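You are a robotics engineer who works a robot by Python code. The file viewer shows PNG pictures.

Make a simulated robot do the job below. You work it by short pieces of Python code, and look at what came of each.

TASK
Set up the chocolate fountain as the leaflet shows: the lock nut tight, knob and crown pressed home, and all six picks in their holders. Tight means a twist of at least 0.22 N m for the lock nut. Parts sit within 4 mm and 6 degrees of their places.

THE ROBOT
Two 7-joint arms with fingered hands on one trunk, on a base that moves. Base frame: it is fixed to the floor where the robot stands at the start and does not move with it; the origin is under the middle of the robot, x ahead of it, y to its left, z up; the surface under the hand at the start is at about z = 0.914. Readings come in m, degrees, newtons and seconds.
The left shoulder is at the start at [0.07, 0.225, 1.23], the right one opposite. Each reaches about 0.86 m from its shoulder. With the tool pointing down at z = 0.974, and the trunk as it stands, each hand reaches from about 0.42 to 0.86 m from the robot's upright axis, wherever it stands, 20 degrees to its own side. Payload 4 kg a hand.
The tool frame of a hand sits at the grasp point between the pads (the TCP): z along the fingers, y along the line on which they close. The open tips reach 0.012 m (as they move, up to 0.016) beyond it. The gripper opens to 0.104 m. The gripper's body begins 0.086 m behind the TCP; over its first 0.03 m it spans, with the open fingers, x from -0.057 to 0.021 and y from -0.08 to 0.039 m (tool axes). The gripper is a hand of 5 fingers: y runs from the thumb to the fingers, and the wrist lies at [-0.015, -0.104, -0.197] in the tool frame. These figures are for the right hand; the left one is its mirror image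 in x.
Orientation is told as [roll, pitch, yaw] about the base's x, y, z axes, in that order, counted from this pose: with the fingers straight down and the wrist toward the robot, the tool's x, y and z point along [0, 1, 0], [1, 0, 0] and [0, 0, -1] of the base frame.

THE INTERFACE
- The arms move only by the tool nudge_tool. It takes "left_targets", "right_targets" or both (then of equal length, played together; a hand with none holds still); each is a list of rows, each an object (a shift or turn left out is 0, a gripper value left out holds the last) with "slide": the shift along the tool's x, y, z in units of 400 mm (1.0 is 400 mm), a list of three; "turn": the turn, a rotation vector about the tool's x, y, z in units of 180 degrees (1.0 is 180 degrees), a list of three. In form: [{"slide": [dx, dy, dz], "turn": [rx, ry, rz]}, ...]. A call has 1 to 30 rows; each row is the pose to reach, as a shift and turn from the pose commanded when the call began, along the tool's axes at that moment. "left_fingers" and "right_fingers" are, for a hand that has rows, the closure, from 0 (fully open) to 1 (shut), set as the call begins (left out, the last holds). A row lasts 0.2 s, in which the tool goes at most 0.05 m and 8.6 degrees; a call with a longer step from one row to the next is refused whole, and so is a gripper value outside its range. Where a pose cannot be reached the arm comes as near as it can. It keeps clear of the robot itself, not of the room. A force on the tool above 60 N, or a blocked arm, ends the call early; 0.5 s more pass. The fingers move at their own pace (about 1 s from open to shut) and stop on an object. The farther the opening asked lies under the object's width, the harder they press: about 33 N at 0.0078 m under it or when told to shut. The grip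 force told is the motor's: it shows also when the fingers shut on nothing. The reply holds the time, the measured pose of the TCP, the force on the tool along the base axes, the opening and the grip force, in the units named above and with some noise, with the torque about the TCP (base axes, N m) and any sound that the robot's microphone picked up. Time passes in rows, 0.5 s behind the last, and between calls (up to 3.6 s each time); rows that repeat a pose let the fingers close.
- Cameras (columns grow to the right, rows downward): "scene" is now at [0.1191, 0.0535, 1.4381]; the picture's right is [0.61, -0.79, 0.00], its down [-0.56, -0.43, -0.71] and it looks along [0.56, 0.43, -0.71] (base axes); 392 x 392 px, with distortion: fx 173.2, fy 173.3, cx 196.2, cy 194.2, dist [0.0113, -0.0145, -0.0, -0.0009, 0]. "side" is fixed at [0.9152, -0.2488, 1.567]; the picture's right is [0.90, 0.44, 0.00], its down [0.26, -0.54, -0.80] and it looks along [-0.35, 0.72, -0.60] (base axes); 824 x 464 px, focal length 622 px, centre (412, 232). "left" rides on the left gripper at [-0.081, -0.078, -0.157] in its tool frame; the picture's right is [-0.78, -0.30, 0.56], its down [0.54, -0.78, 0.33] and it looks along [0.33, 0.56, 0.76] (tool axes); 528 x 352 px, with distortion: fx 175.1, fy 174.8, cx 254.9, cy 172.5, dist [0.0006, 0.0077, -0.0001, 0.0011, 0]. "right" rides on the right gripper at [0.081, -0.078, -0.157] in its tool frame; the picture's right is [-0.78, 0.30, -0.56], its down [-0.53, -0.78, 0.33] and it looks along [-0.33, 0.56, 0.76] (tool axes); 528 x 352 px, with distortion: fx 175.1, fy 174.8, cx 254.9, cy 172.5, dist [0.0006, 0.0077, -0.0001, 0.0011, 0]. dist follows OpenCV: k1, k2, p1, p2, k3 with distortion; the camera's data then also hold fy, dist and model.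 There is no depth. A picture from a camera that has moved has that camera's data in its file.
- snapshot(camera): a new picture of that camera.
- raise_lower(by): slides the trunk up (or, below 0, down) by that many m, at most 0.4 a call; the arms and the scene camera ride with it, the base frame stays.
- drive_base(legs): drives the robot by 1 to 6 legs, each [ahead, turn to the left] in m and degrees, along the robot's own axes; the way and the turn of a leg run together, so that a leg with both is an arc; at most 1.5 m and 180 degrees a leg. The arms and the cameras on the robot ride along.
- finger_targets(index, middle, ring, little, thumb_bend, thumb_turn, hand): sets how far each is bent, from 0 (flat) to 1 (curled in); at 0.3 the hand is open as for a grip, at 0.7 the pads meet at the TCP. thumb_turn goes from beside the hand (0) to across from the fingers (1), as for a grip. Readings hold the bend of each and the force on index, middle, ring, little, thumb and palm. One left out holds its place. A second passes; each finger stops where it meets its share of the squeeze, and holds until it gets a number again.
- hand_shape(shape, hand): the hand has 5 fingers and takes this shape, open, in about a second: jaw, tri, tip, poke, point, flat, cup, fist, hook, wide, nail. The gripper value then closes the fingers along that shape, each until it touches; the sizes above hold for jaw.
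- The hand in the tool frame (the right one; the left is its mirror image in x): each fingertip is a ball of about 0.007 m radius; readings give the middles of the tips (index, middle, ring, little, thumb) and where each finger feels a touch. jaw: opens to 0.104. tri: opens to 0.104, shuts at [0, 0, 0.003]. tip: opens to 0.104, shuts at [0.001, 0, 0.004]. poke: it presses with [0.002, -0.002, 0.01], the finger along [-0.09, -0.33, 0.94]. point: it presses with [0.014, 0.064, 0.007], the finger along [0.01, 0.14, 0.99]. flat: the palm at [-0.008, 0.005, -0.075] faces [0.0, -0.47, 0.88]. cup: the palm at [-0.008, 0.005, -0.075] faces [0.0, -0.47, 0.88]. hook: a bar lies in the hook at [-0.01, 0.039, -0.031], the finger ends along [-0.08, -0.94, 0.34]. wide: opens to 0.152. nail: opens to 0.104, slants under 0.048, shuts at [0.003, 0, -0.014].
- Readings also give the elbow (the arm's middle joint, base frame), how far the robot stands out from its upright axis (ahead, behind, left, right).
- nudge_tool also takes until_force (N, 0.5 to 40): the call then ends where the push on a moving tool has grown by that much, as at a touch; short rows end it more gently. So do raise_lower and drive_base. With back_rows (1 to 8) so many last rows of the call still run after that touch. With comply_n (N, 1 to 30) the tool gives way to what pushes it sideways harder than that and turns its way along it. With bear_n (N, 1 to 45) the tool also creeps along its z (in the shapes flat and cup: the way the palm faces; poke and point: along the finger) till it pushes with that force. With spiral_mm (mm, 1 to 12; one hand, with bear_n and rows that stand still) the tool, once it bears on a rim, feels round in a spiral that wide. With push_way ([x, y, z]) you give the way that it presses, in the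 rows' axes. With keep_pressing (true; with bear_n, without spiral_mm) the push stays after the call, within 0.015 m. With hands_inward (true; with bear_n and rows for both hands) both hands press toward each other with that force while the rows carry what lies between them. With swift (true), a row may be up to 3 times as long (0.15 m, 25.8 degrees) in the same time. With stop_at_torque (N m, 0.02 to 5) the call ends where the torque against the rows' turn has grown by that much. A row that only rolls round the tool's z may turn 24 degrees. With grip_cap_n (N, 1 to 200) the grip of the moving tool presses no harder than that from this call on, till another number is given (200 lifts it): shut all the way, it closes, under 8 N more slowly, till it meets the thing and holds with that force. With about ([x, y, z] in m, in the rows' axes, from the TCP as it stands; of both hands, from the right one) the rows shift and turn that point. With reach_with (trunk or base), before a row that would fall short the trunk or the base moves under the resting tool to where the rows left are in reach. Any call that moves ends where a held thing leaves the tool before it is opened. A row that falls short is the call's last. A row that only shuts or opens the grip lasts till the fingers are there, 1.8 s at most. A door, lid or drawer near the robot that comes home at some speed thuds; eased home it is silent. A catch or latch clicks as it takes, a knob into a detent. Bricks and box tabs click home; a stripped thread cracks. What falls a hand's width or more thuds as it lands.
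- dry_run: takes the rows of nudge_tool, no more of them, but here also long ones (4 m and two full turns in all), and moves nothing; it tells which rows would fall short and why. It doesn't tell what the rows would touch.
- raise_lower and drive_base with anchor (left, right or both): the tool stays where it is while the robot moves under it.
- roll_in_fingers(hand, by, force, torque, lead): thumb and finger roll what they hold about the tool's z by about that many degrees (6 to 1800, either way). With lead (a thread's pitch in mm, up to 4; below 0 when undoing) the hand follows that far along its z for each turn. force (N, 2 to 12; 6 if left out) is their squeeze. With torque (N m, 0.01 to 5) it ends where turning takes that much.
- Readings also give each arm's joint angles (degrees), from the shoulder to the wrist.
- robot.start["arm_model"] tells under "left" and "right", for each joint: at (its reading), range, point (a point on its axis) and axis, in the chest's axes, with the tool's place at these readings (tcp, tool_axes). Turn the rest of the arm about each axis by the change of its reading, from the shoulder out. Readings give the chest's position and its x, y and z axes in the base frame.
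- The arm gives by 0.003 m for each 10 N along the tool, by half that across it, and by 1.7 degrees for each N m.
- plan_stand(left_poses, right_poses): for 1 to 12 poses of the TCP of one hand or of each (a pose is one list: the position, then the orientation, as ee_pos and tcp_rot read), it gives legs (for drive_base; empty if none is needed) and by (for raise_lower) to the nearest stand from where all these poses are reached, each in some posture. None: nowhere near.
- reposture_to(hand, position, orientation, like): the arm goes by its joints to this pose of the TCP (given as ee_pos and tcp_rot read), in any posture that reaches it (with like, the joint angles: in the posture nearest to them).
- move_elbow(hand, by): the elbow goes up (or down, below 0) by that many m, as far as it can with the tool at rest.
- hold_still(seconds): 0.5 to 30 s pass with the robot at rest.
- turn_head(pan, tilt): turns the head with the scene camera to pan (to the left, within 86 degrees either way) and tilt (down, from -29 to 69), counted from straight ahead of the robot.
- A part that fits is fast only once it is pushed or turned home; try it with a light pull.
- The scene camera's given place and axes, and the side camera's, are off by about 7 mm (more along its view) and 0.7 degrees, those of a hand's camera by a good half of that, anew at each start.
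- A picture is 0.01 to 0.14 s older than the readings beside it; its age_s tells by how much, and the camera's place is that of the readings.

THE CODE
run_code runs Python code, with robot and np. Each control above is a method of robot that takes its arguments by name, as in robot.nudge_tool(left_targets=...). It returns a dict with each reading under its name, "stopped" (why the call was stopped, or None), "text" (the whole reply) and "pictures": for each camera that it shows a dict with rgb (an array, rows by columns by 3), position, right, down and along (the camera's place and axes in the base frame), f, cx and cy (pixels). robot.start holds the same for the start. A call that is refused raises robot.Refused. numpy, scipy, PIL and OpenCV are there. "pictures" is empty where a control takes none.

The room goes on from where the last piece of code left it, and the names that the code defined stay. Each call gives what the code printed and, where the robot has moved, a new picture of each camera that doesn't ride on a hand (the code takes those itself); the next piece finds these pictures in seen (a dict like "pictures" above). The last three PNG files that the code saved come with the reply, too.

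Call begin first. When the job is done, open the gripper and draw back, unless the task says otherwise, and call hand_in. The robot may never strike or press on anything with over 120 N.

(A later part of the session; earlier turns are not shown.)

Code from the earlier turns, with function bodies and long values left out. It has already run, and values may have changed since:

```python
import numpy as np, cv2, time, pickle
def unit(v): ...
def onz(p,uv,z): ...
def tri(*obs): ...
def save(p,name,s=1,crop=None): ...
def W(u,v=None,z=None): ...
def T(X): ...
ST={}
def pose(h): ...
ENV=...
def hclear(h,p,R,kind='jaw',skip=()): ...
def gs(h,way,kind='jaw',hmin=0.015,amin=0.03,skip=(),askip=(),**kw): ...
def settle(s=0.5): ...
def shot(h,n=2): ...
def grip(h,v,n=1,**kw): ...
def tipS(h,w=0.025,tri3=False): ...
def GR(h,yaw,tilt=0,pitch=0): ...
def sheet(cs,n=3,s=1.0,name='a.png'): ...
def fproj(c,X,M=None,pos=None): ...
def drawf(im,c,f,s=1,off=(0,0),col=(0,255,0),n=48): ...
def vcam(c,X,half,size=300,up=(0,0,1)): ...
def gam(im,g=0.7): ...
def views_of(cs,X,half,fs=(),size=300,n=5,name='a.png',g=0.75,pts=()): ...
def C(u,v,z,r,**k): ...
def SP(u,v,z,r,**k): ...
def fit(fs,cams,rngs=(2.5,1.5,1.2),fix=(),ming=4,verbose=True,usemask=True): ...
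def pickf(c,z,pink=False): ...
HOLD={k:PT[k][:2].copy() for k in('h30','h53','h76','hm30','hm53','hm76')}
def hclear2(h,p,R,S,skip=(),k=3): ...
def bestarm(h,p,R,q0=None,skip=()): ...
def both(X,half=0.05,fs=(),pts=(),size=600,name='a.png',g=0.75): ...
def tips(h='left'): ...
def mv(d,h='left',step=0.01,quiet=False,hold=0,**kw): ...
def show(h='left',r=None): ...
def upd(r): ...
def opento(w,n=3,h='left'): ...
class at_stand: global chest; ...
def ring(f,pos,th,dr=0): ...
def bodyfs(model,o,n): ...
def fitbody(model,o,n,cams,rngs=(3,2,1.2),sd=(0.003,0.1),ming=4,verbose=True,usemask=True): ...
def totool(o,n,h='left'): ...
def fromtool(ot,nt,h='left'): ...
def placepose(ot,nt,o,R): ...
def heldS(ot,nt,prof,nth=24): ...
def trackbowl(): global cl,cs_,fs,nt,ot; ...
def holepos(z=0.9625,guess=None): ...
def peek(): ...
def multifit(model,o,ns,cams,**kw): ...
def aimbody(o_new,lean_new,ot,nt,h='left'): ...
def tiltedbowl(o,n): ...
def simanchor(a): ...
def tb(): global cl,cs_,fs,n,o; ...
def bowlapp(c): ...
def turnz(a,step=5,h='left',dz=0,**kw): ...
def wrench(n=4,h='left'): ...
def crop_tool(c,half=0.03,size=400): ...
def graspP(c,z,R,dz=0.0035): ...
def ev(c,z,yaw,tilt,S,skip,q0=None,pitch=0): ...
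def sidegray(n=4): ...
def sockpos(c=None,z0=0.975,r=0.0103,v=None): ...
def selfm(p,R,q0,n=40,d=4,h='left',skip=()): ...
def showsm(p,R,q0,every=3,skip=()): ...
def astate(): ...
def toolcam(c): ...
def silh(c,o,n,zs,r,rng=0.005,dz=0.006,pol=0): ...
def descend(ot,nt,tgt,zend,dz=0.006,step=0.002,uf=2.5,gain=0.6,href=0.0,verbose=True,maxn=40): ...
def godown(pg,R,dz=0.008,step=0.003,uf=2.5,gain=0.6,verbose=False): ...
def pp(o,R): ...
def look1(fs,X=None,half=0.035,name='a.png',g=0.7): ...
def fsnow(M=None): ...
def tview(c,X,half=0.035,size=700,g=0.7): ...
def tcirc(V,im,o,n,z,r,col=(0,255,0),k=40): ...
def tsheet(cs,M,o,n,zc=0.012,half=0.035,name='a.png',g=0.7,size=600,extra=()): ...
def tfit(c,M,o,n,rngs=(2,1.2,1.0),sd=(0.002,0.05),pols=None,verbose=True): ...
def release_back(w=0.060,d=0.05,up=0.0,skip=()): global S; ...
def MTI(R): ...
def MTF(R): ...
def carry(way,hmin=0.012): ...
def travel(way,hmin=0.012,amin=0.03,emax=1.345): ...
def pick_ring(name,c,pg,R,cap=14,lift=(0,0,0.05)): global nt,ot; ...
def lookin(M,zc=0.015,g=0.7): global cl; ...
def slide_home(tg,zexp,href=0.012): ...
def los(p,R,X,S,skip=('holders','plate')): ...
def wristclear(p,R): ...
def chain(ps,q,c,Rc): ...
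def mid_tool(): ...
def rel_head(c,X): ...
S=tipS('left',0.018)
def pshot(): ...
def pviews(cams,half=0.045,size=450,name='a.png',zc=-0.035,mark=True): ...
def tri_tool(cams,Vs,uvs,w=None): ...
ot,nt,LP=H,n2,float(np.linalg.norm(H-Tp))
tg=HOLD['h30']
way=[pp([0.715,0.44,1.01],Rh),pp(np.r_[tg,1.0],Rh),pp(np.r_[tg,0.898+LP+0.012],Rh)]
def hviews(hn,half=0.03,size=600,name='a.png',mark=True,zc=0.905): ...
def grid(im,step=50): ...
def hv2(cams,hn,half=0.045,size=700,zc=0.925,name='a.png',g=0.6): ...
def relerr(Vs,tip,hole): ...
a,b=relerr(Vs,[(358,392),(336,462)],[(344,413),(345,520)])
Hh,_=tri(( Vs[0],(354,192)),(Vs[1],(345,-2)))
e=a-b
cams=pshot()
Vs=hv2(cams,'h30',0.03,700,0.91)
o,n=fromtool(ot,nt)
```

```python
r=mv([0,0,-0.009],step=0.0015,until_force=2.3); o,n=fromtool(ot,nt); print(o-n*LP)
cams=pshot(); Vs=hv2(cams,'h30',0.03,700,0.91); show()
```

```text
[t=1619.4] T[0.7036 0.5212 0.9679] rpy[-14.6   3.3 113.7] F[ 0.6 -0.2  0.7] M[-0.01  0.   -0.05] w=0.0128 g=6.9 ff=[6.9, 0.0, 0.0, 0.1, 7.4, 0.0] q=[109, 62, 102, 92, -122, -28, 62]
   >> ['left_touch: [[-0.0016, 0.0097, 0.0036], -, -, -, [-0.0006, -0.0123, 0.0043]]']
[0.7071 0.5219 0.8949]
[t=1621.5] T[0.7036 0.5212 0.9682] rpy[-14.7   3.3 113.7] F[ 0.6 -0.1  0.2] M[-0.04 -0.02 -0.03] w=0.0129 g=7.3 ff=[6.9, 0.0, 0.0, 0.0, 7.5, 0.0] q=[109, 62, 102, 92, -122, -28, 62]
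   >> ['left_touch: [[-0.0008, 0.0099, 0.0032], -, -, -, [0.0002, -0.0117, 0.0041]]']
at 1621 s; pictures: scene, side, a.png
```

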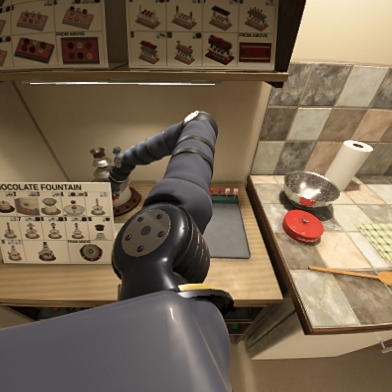

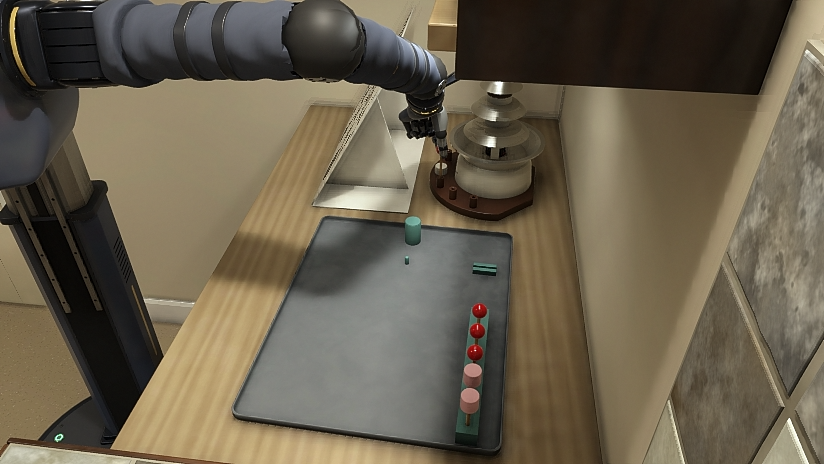

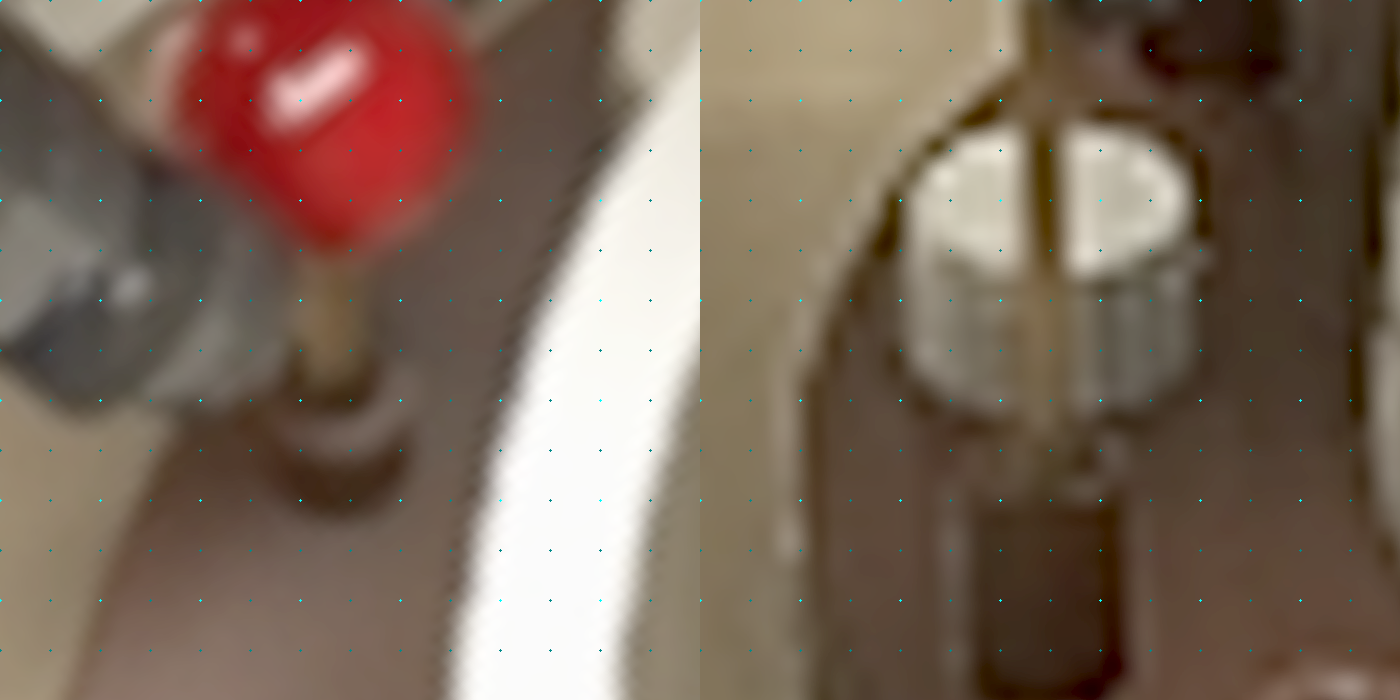

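```python
r=descend(ot,nt,np.array([0.7075,0.5228]),0.938,dz=0.006,step=0.0015,uf=2.4,href=0); print(r)
settle(1); show(); o,n=fromtool(ot,nt); print(o,o-n*LP)
cams=pshot(); Vs=hv2(cams,'h30',0.045,700,0.92)
```

```text
o [0.7072 0.5219 0.9658] e [0.3 0.9] F [ 0.1 -1.1 -0.2] M [-0.04  0.01  0.  ] 0.0129
  o [0.7087 0.5233 0.9598] e [-1.2 -0.5] F [-0.4 -0.4  0.1] M [-0.01  0.    0.  ] 0.0129
  o [0.7076 0.5232 0.954 ] e [-0.1 -0.4] F [ 0.2 -1.  -0.3] M [-0.01 -0.03 -0.01] 0.0134
[t=1627.2] T[0.705  0.522  0.9514] rpy[-14.6   3.3 113.9] F[-0.5 -1.3 -0.1] M[-0.06 -0.02  0.02] w=0.0139 g=7.1 ff=[7.5, 0.0, 0.1, 0.0, 8.6, 0.1] q=[107, 64, 106, 91, -123, -27, 63]
   >> ['left_touch: [[-0.0015, 0.0089, 0.0031], -, -, -, [0.0001, -0.012, 0.0034]]', "stopped in row 5 (left hand): the force on the tool changed by as much as was asked; the commanded pose now lies on the row's line, as far along as the tool got"]
True
[t=1628.2] T[0.7052 0.5217 0.9514] rpy[-14.6   3.3 113.9] F[-0.2 -0.7  0.1] M[-0.01  0.01  0.03] w=0.0139 g=7.3 ff=[7.6, 0.0, 0.0, 0.1, 8.4, 0.1] q=[107, 64, 106, 91, -123, -27, 63]
   >> ['left_touch: [[-0.0011, 0.0086, 0.0019], -, -, -, [0.0004, -0.0118, 0.0045]]']
[0.7087 0.5223 0.949 ] [0.7087 0.5225 0.8784]
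at 1630 s; pictures: scene, side, a.png
```

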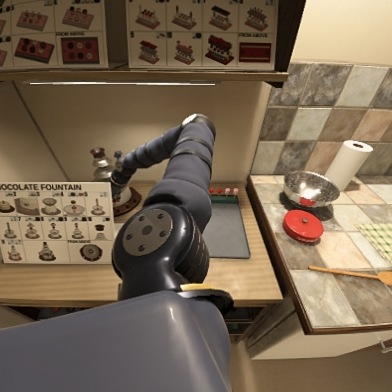

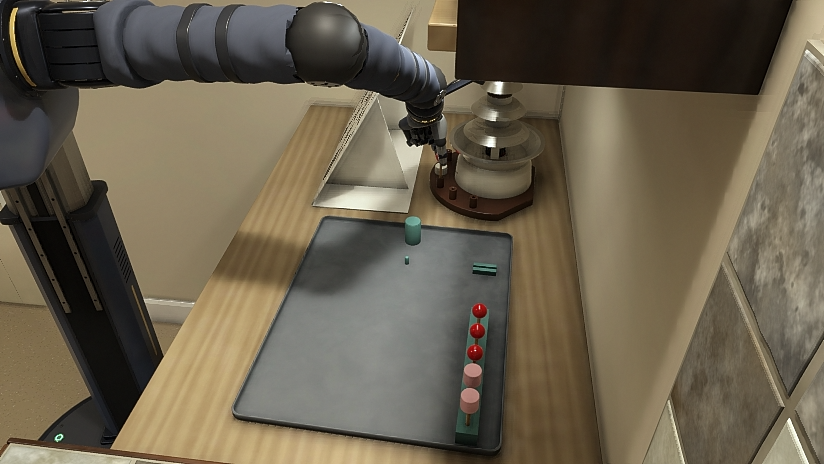

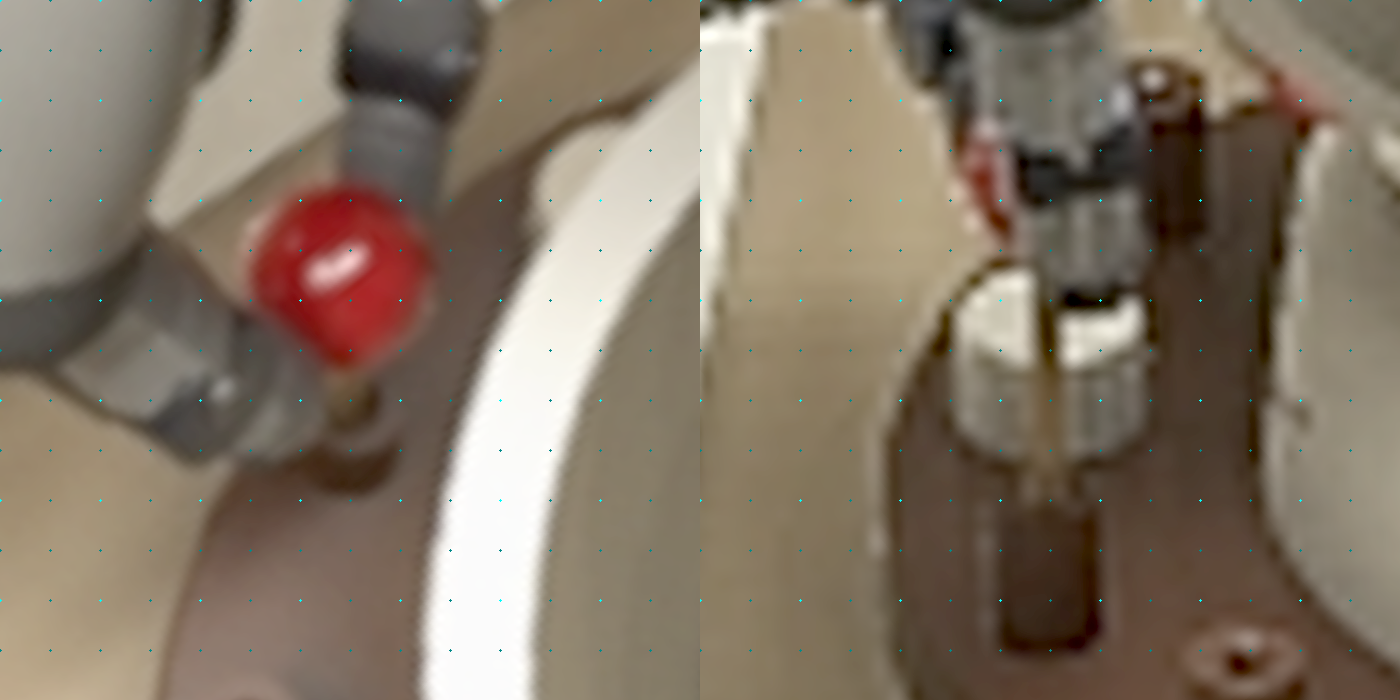

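```python
r=mv([0,0,-0.005],step=0.001,until_force=3); o,n=fromtool(ot,nt); print(o,o-n*LP)
def letgo(name,hn,pink=False,zc=0.947,w=0.034,up=0.05):
    global S
    opento(0.026,3); opento(w,2); S=tipS('left',w); settle(); show()
    p,R=pose('left'); pg=p+[0,0,0.012]
    mv([0,0,0.015],step=0.003,until_force=3,quiet=True)
    ENV[name]=pickf(HOLD[hn],zc,pink)
    settle(); p,R=pose('left')
    gs('left',[(p+[0,0,up-0.015],R)],S,hmin=0.003,amin=0.02,step=0.008,until_force=4,quiet=True); settle(); show()
letgo('q30','h30')
X=np.r_[HOLD['h30'],0.947]
cl,cs_=both(X-[0,0,0.02],0.05,[SP(*X,0.0103)])
```

```text
[t=1631.5] T[0.7034 0.523  0.9514] rpy[-14.6   3.2 113.8] F[ 0.1 -0.1  0.6] M[ 0.02 -0.01  0.03] w=0.0106 g=6.9 ff=[2.9, 0.0, 0.0, 0.0, 2.5, 0.1] q=[107, 64, 106, 91, -123, -26, 63]
   >> ['left_touch: [[-0.0018, 0.0011, 0.0034], -, -, -, [-0.002, -0.0038, -0.0005]]', "stopped in row 4 (left hand): the force on the tool changed by as much as was asked; the commanded pose now lies on the row's line, as far along as the tool got"]
[0.7069 0.5236 0.949 ] [0.7069 0.5238 0.8784]
[t=1634.9] T[0.7044 0.5247 0.9498] rpy[-14.6   3.2 113.8] F[-0.5  0.3  0.1] M[ 0.02  0.   -0.02] w=0.0316 g=0.2 ff=[0.0, 0.0, 0.1, 0.1, 0.0, 0.1] q=[107, 64, 106, 91, -123, -26, 63]
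[t=1639.0] T[0.7044 0.5213 1.0013] rpy[-14.6   3.3 113.8] F[-0.6 -0.6  0.2] M[-0.02  0.05  0.03] w=0.032 g=0.0 ff=[0.1, 0.0, 0.0, 0.0, 0.0, 0.1] q=[110, 60, 96, 94, -120, -33, 58]
at 1640 s; pictures: scene, side, a.png
```

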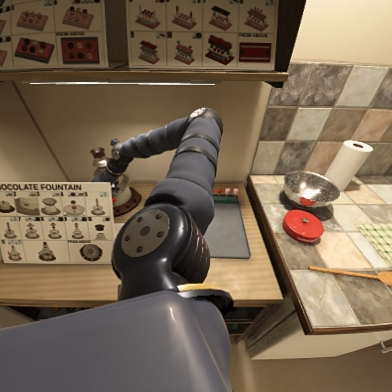

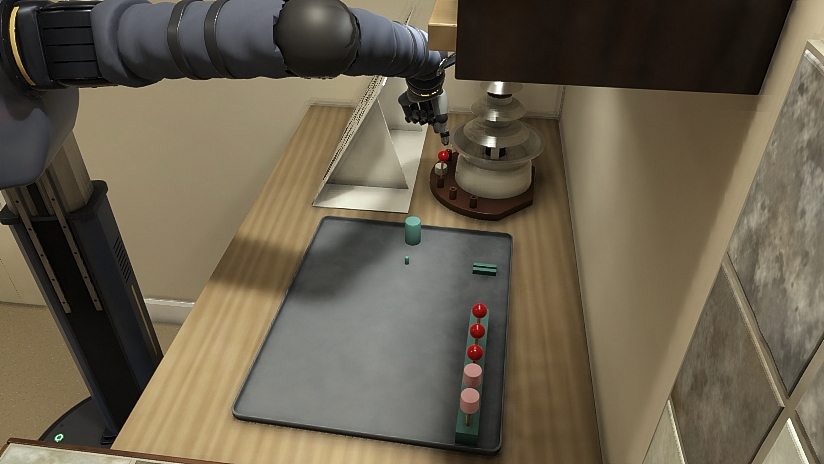

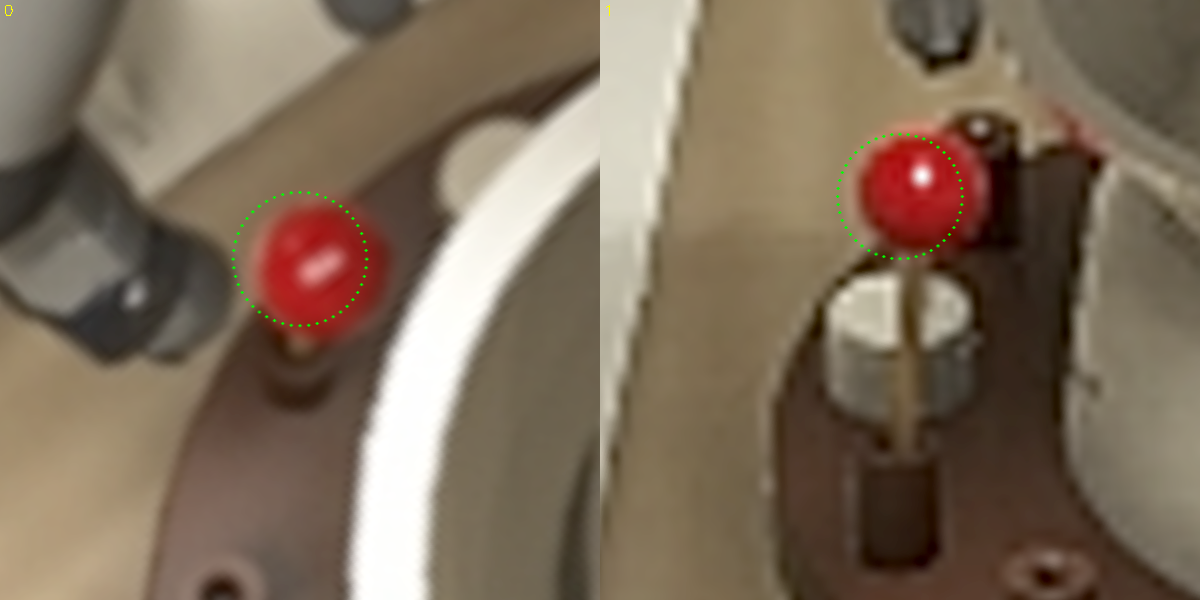

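```python
def headfit(cams,X,r=0.0103,verbose=False):
    f=fit([SP(*X,r)],cams,rngs=(3,2,1.2),verbose=verbose); return f[0]['x']
cams=pshot()
x=headfit(cams,X+[0.0035,0.001,0]); print(x)
Vs=hv2(cams,'h30',0.05,700,0.925)
ims=[]
for V in Vs:
    im=gam(V['rgb'],0.6); drawf(im,V,SP(*x)); drawf(im,V,C(*HOLD['h30'],0.898,0.0075),n=16); drawf(im,V,C(*HOLD['h53'],0.898,0.0075),n=16); ims.append(grid(im))
sheet(ims,2,1,'a.png')
```

```text
[0.7117 0.5271 0.946  0.0107]
at 1642 s; pictures: scene, side, a.png
```

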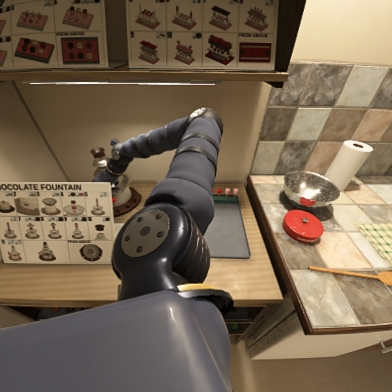

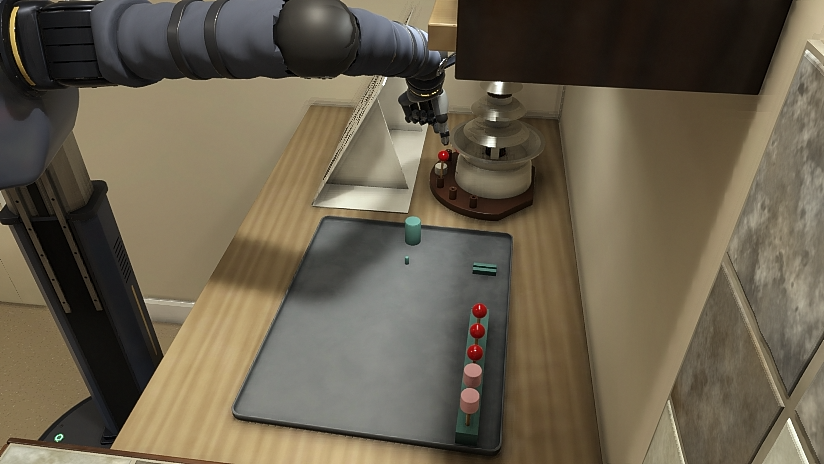

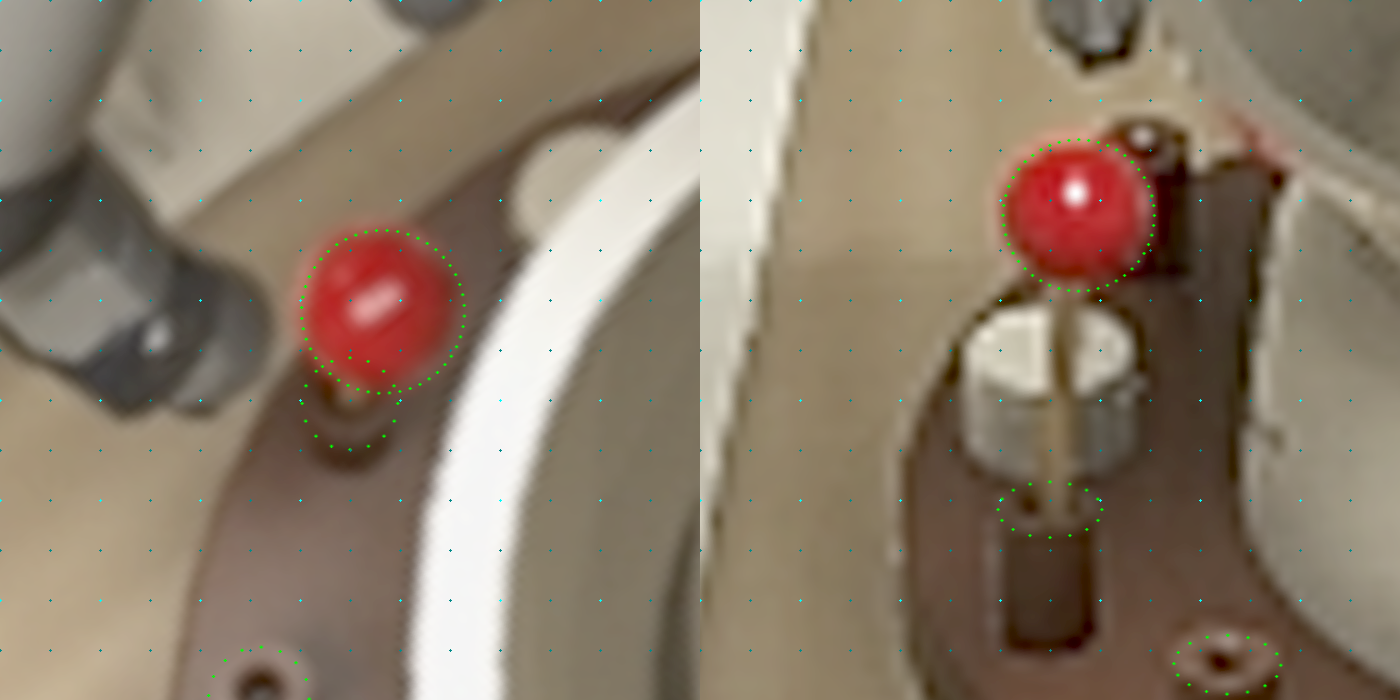

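```python
def redcirc(c,X,r=0.0103,pink=False,dbg=False):
    """direction to a red head in picture c, by a robust circle fit of known size on the colour edge"""
    V=vcam(c,W(X),0.022,220); im=V['rgb'].astype(float); s=(im[...,0]-im[...,1])/(im[...,0]+im[...,1]+20)
    s=cv2.GaussianBlur(s,(0,0),1.5); R_=r/0.022*110; th=np.linspace(0,2*np.pi,72,endpoint=False); best=None
    from scipy.ndimage import map_coordinates as mc
    def score(x,y):
        a=mc(s,[y+(R_-5)*np.sin(th),x+(R_-5)*np.cos(th)],order=1); b=mc(s,[y+(R_+5)*np.sin(th),x+(R_+5)*np.cos(th)],order=1)
        return np.mean(np.clip(a-b,-0.3,0.3))
    cx,cy=109.5,109.5
    for st,n in ((4,8),(1,4),(0.25,4)):
        best=max((score(cx+i*st,cy+j*st),cx+i*st,cy+j*st) for i in range(-n,n+1) for j in range(-n,n+1)); _,cx,cy=best
    return V,(cx,cy),best[0]
def headL(cl,X):
    V,uv,sc=redcirc(cl,X); P=onz(V,uv,X[2]); return T(P),cl['tR'].T@(P-cl['tp']),sc
def head2(cams,X):
    ob=[redcirc(c,X)[:2] for c in cams]; P,r=tri(*ob); return T(P),r
Xh=np.array([0.7117,0.5271,0.946])
print(headL(cams[0],Xh),head2(cams,Xh))
GP=np.array([0.0,-0.001,0.0038])
_,R=pose('left'); pg=W(Xh)-R@GP
print(hclear('left',pg,R,S,('q30',)))
godown(pg,R,dz=0.012,step=0.004); cams=pshot(); print(headL(cams[0],Xh)); show()
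views_of(cams,Xh,0.04,[SP(*Xh,0.0103)],600,2,pts=tips()[[0,4]])
```

```text
(array([0.711, 0.527, 0.946]), array([0.0059, 0.0057, 0.0554]), np.float64(0.24934853229564416)) (array([0.7108, 0.527 , 0.9463]), array([0.0003, 0.0003]))
(0.0127, 'bowl', 56)
  end err [ 0.5 -0.4 -0.4]
(array([0.7111, 0.5277, 0.946 ]), array([ 0.0002, -0.0006,  0.0041]), np.float64(0.27639092106461616))
[t=1652.5] T[0.71   0.5281 0.9499] rpy[-14.7   3.2 113.7] F[ 0.1  0.7 -0.4] M[ 0.02 -0.03 -0.01] w=0.032 g=0.0 ff=[0.0, 0.1, 0.0, 0.1, 0.0, 0.0] q=[106, 65, 106, 89, -124, -27, 64]
at 1653 s; pictures: scene, side, a.png
```

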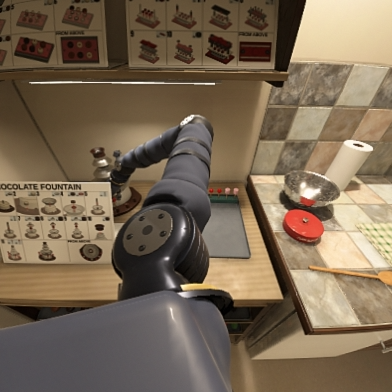

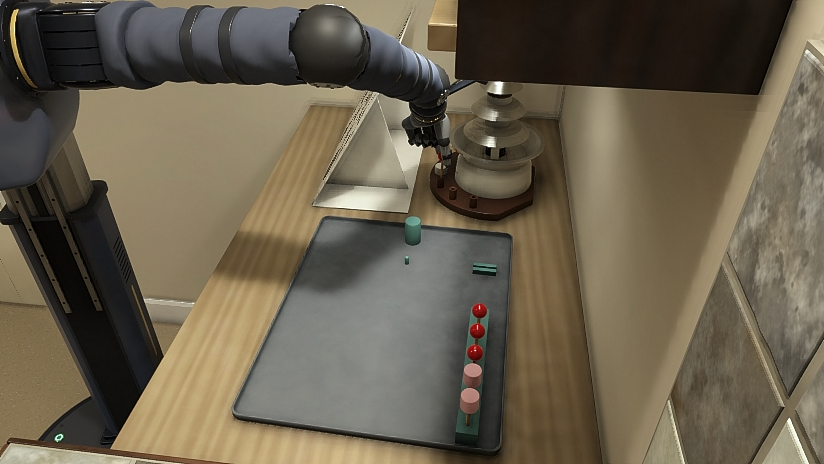

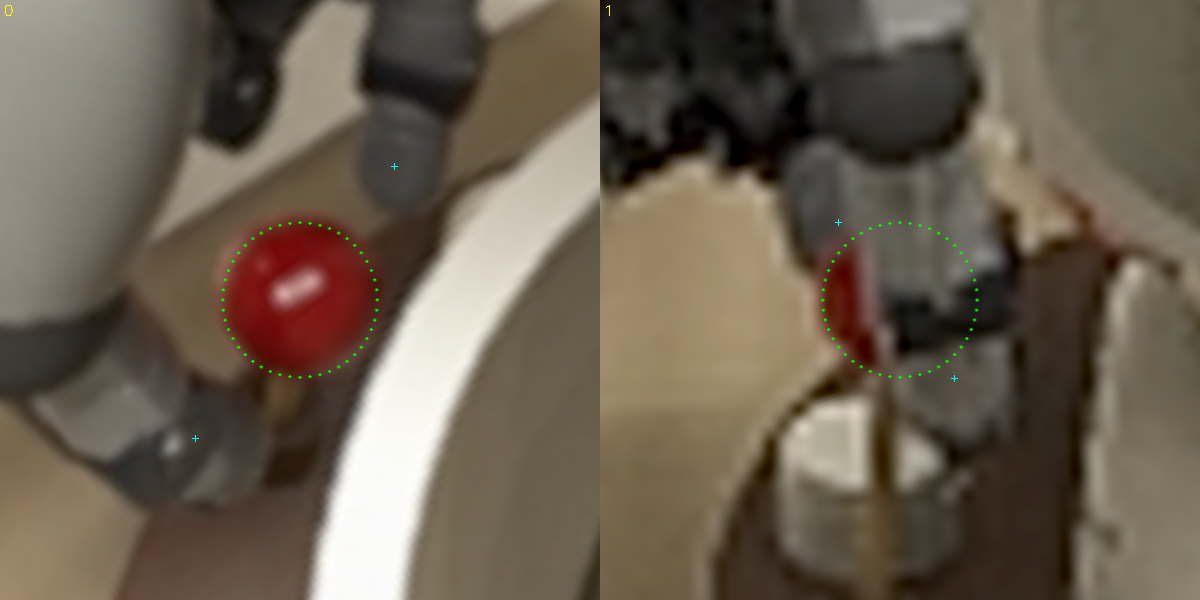

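```python
grip('left',0.78,2,grip_cap_n=4); grip('left',1.0,5,grip_cap_n=4); settle(); show()
cams=pshot(); Pn,ot2,_=headL(cams[0],Xh); print(Pn,ot2)
tgt=np.array([0.7075,0.5242])
d=tgt-Pn[:2]; print(d)
mv([d[0],d[1],0],step=0.001,hold=2); cams=pshot(); print(headL(cams[0],np.r_[tgt,0.946]))
Vs=hv2(cams,'h30',0.045,700,0.92)
```

```text
[t=1656.0] T[0.7096 0.5289 0.9491] rpy[-14.6   3.2 113.8] F[ 1.5 -1.2  0.2] M[-0.02  0.03  0.  ] w=0.0113 g=3.0 ff=[0.7, 0.0, 0.1, 0.1, 2.0, 0.1] q=[106, 65, 106, 89, -124, -27, 64]
   >> ['left_touch: [[0.0027, 0.0078, -0.0026], -, -, -, [0.0004, -0.0083, -0.0037]]']
[0.7018 0.5273 0.946 ] [0.0083 0.0018 0.0009]
[ 0.0057 -0.0031]
[t=1660.2] T[0.7148 0.5244 0.9502] rpy[-14.6   3.2 113.7] F[1.3 0.9 0. ] M[-0.02 -0.03  0.  ] w=0.0001 g=2.7 ff=[0.0, 0.0, 0.0, 0.0, 0.0, 0.0] q=[105, 64, 107, 88, -125, -28, 66]
(array([0.6984, 0.5249, 0.946 ]), array([ 0.0153,  0.0074, -0.0002]), np.float64(0.09835815185020175))
at 1662 s; pictures: scene, side, a.png
```

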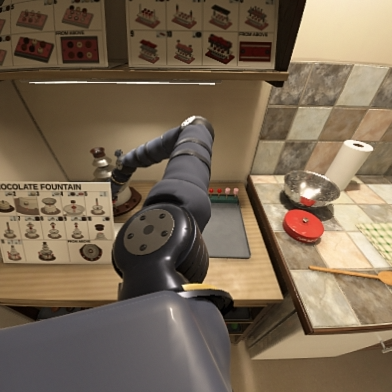

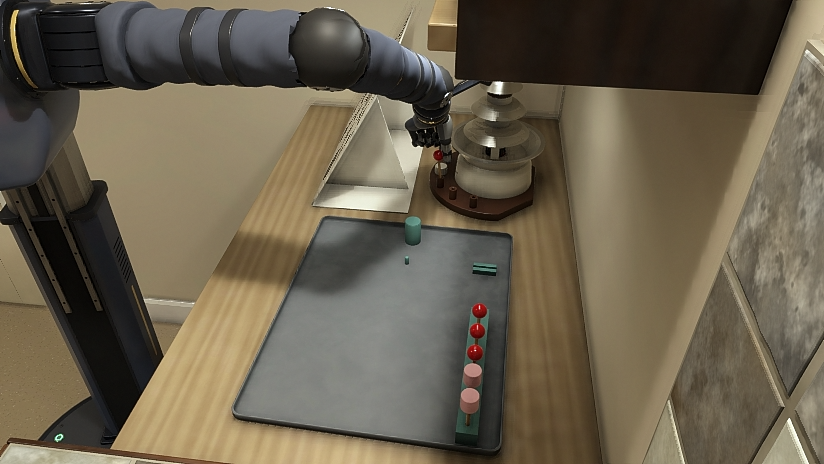

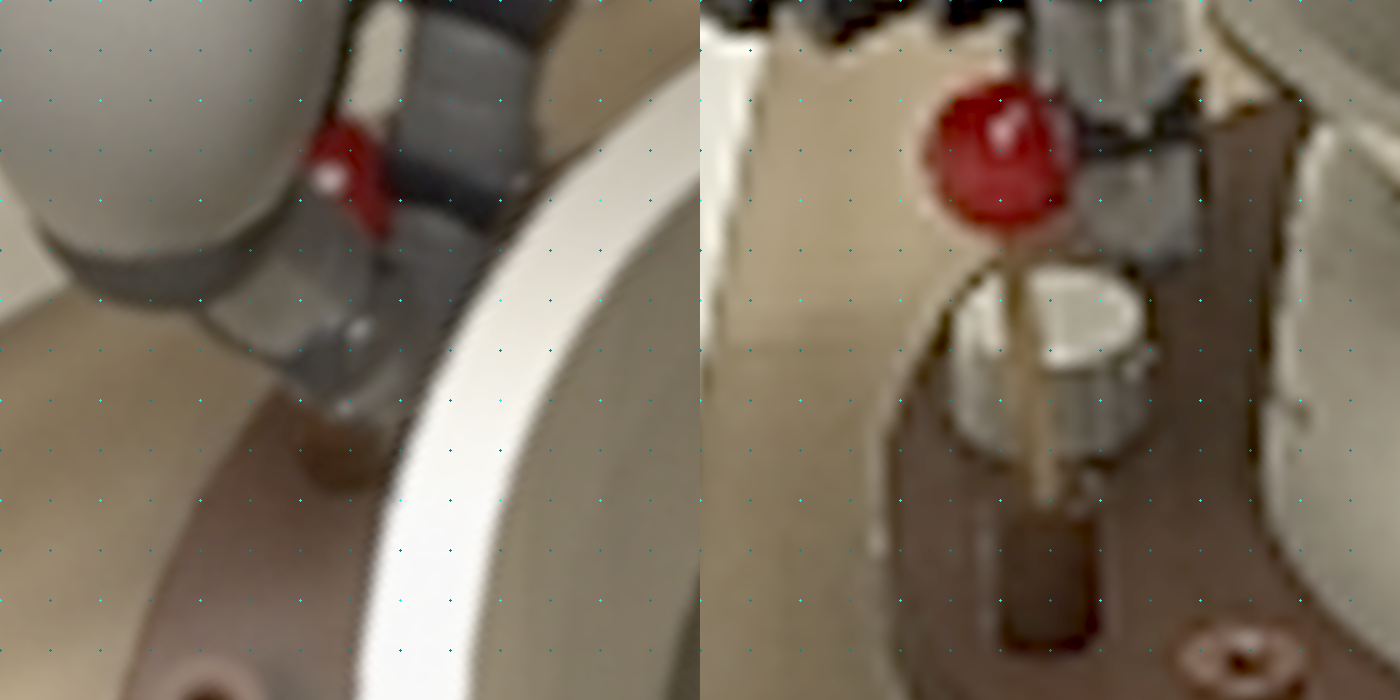

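```python
print(hclear('left',*pose('left'),tipS('left',0.03),('q30',)))
opento(0.015,3); opento(0.034,3); settle(); show(); S=tipS('left',0.034)
mv([-0.002,0,0.012],step=0.003,until_force=3,quiet=True); mv([-0.005,0,0.035],step=0.006,until_force=3)
cams=pshot(); print(head2(cams,np.array([0.703,0.526,0.946])))
Vs=hv2(cams,'h30',0.045,700,0.92)
```

```text
(0.0103, 'bowl', 25)
[t=1665.3] T[0.7143 0.5243 0.9503] rpy[-14.6   3.2 113.9] F[-0.7  0.4  0.1] M[ 0.01 -0.01 -0.02] w=0.0318 g=0.1 ff=[0.0, 0.1, 0.0, 0.0, 0.1, 0.0] q=[105, 64, 107, 88, -125, -28, 66]
[t=1668.6] T[0.7087 0.5241 0.9963] rpy[-14.5   3.1 113.7] F[0.2 0.2 0.9] M[-0.03 -0.01 -0.02] w=0.0318 g=0.1 ff=[0.0, 0.0, 0.0, 0.1, 0.0, 0.0] q=[109, 61, 97, 92, -120, -33, 59]
(array([0.7031, 0.5223, 0.9472]), array([0.0002, 0.0002]))
at 1671 s; pictures: scene, side, a.png
```

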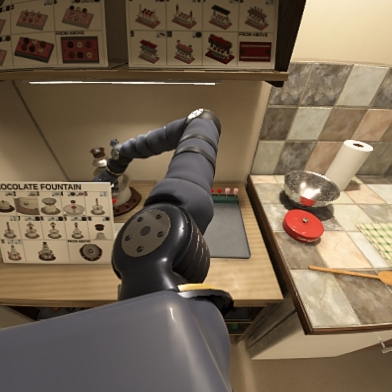

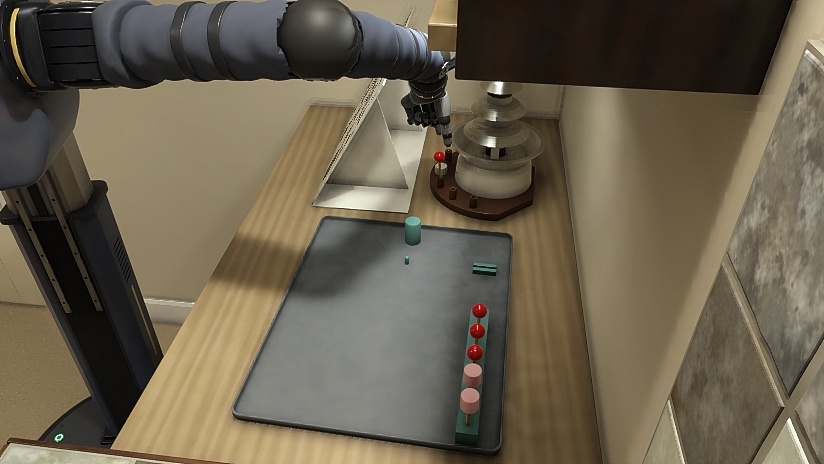

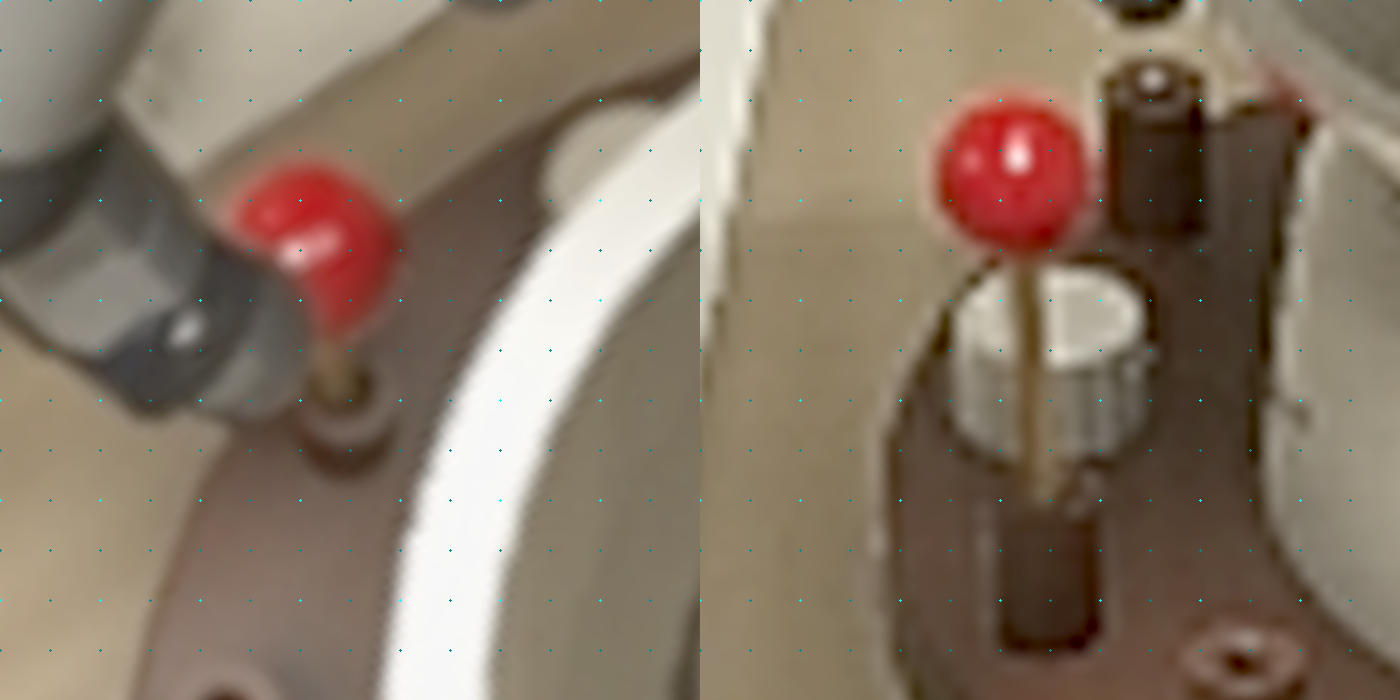

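```python
ENV['q30']=pickf([0.7031,0.5223],0.947)
p,R=pose('left')
for dz in (0,0.02,0.04): print(dz,hclear2('left',p+[0,0,dz],R,tipS('left',0.104,True)),hclear('left',p+[0,0,dz],R,'jaw'))
S3=tipS('left',0.032,True)
for t in (14,18,22):
    R2=GR('left',114,t); pg=graspP(HOLD['h30'],0.947,R2); print(t,hclear2('left',pg,R2,S3,('q30',)),bestarm('left',pg,R2))
```

```text
0 [(27.1, 'bowl', 28), (33.7, 'leaflet', 2), (47.9, 'tL', 28)] (0.0274, 'bowl', 21)
0.02 [(30.3, 'leaflet', 44), (43.5, 'bowl', 28), (53.4, 'tL', 28)] (0.0218, 'leaflet', 15)
0.04 [(20.3, 'leaflet', 44), (59.6, 'tM', 28), (61.8, 'bowl', 28)] (0.0181, 'leaflet', 12)
14 [(9.1, 'bowl', 27), (29.0, 'leaflet', 47), (38.3, 'dome', 28)] ((0.0499, 'leaflet', 17), array([ 100.,   63.,  109.,   89., -127.,  -28.,   69.]), np.float64(0.0))
18 [(9.4, 'bowl', 27), (26.2, 'leaflet', 46), (38.8, 'dome', 28)] ((0.042, 'leaflet', 17), array([ 102.,   62.,  110.,   92., -123.,  -23.,   67.]), np.float64(0.0))
22 [(9.9, 'bowl', 27), (22.0, 'leaflet', 44), (39.2, 'dome', 28)] ((0.0358, 'leaflet', 17), array([ 104.,   61.,  110.,   95., -119.,  -17.,   65.]), np.float64(0.0002))
at 1671 s; pictures: none, as the robot has not moved
```

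```python
upd(robot.hand_shape(shape='tri',hand='left')); show(); print(np.array(ST['left_fingertips']))
for w in (0.05,0.034):
    opento(w,4); settle(); print(ST['left_width']); print(np.array(ST['left_fingertips']))
cl=shot('left'); save(cl,'a.png',2.4)
```

```text
[t=1671.5] T[0.7087 0.5242 0.9961] rpy[-14.5   3.1 113.7] F[0.3 0.1 0.4] M[ 0.02  0.   -0.02] w=0.0953 g=0.0 ff=[0.0, 0.0, 0.1, 0.0, 0.0, 0.1] q=[109, 61, 97, 92, -120, -33, 59]
[[-0.008   0.0559  0.0039]
 [ 0.0092  0.0552  0.0036]
 [ 0.0247 -0.0073 -0.0549]
 [ 0.0365 -0.0081 -0.0617]
 [-0.0004 -0.0588  0.002 ]]
0.0504
[[-0.009   0.0317  0.004 ]
 [ 0.0087  0.0321  0.0038]
 [ 0.0247 -0.0073 -0.0549]
 [ 0.0365 -0.0081 -0.0617]
 [ 0.     -0.0333  0.003 ]]
0.0351
[[-0.009   0.0242  0.0039]
 [ 0.0088  0.0238  0.0045]
 [ 0.0247 -0.0073 -0.0549]
 [ 0.0363 -0.0089 -0.0612]
 [-0.0002 -0.0251  0.0028]]
at 1676 s; pictures: scene, side, a.png
```

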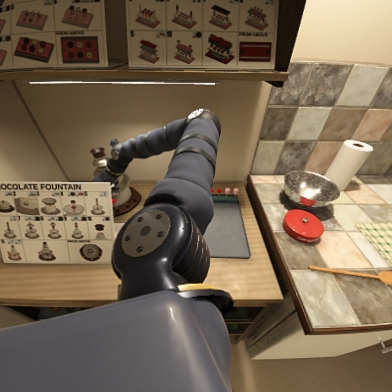

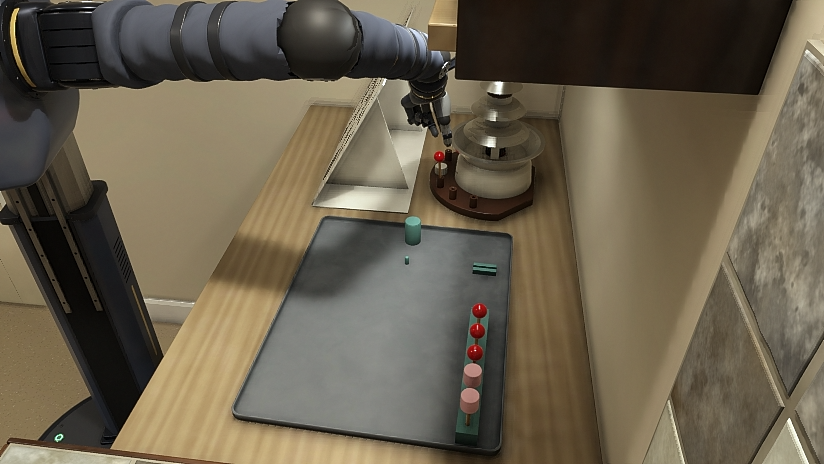

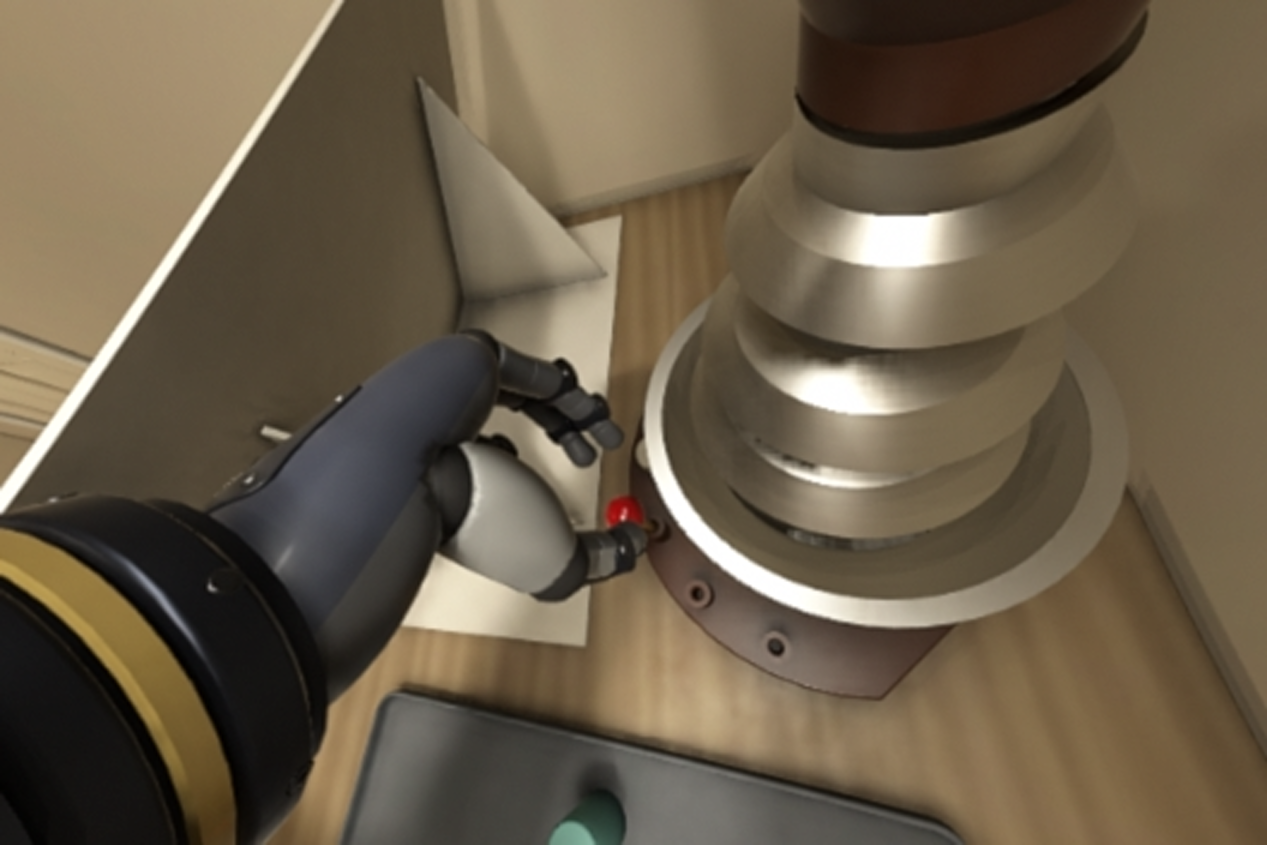

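```python
S=tipS('left',0.035,True)
Xh=np.array([0.7031,0.5223,0.947]); GP3=np.array([-0.0012,0.001,0.0042])
_,R=pose('left'); pg=W(Xh)-R@GP3
settle(); e=T(pg-pose('left')[0]); mv([e[0],e[1],-0.01],step=0.004,quiet=True)
godown(pg,R,dz=0.012,step=0.004); cams=pshot(); print(headL(cams[0],Xh)); show()
views_of(cams,Xh,0.04,[SP(*Xh,0.0103)],600,2,pts=tips()[[0,1,4]])
```

```text
end err [1.4 0.3 0.9]
(array([0.7039, 0.5234, 0.947 ]), array([-0.0038,  0.0013,  0.0041]), np.float64(0.2858036100203897))
[t=1685.8] T[0.7001 0.5204 0.9501] rpy[-14.6   3.2 113.9] F[ 0.3 -0.2 -0.5] M[ 0.01  0.02 -0.01] w=0.0351 g=0.1 ff=[0.0, 0.0, 0.1, 0.0, 0.1, 0.1] q=[107, 63, 106, 92, -122, -26, 62]
at 1686 s; pictures: scene, side, a.png
```

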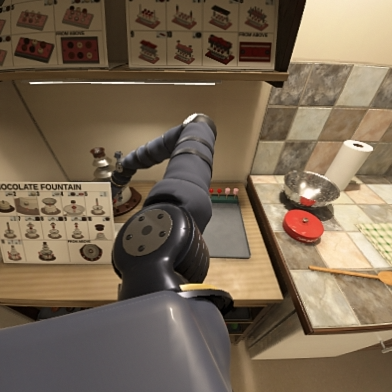

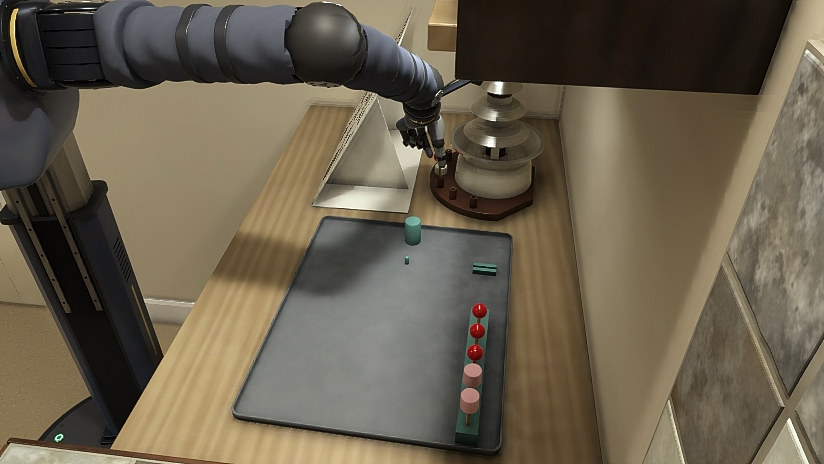

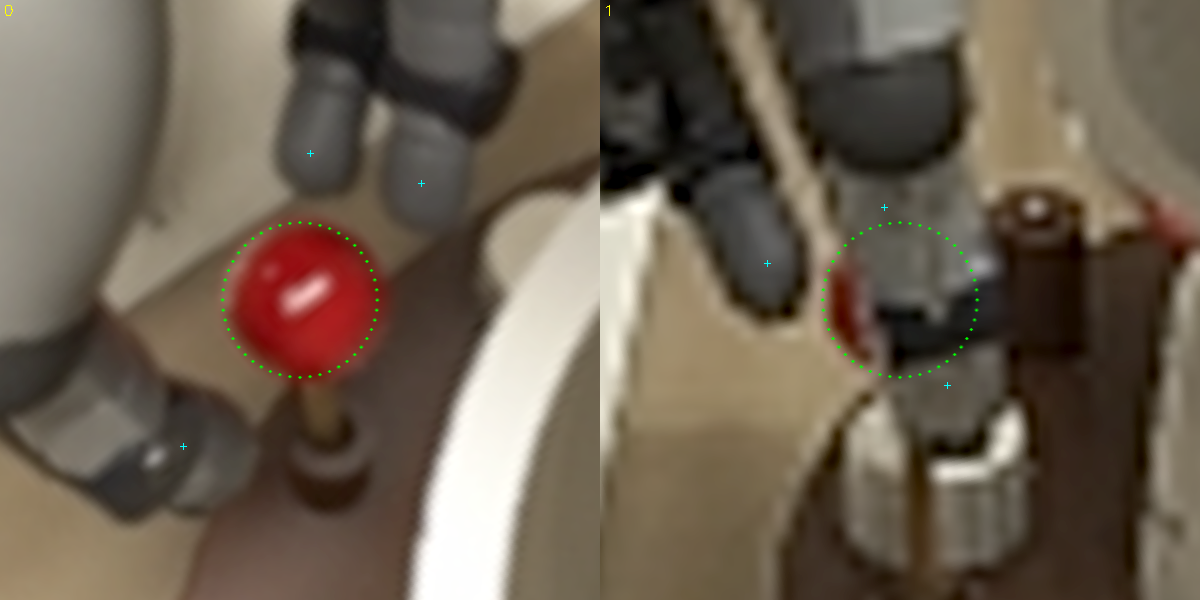

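```python
mv([0.0038,0.0015,0],step=0.0015,hold=2,quiet=True); cams=pshot(); print(headL(cams[0],Xh))
grip('left',0.80,3,grip_cap_n=5); grip('left',1.0,6,grip_cap_n=5); settle(); show()
cams=pshot(); print(headL(cams[0],Xh)); print(np.array(ST['left_fingertips'])[[0,1,4]])
Vs=hv2(cams,'h30',0.045,700,0.92)
```

```text
(array([0.7037, 0.5221, 0.947 ]), array([0.0002, 0.0009, 0.0028]), np.float64(0.2791459158571831))
[t=1692.9] T[0.7032 0.5215 0.9499] rpy[-14.6   3.1 113.8] F[-0.8  0.2  0.2] M[0.04 0.06 0.  ] w=0.0023 g=4.7 ff=[2.0, 3.6, 0.0, 0.0, 3.6, 0.0] q=[106, 64, 106, 91, -123, -27, 63]
   >> ['left_touch: [[-0.0081, 0.009, -0.0092], [0.0054, 0.0052, 0.0037], -, -, [-0.0002, -0.0061, -0.0081]]']
(array([0.6973, 0.5285, 0.947 ]), array([0.0033, 0.009 , 0.0017]), np.float64(0.12385069657937743))
[[-0.0098  0.0065  0.0039]
 [ 0.0078  0.0073  0.0038]
 [-0.0001 -0.0095  0.0024]]
at 1695 s; pictures: scene, side, a.png
```

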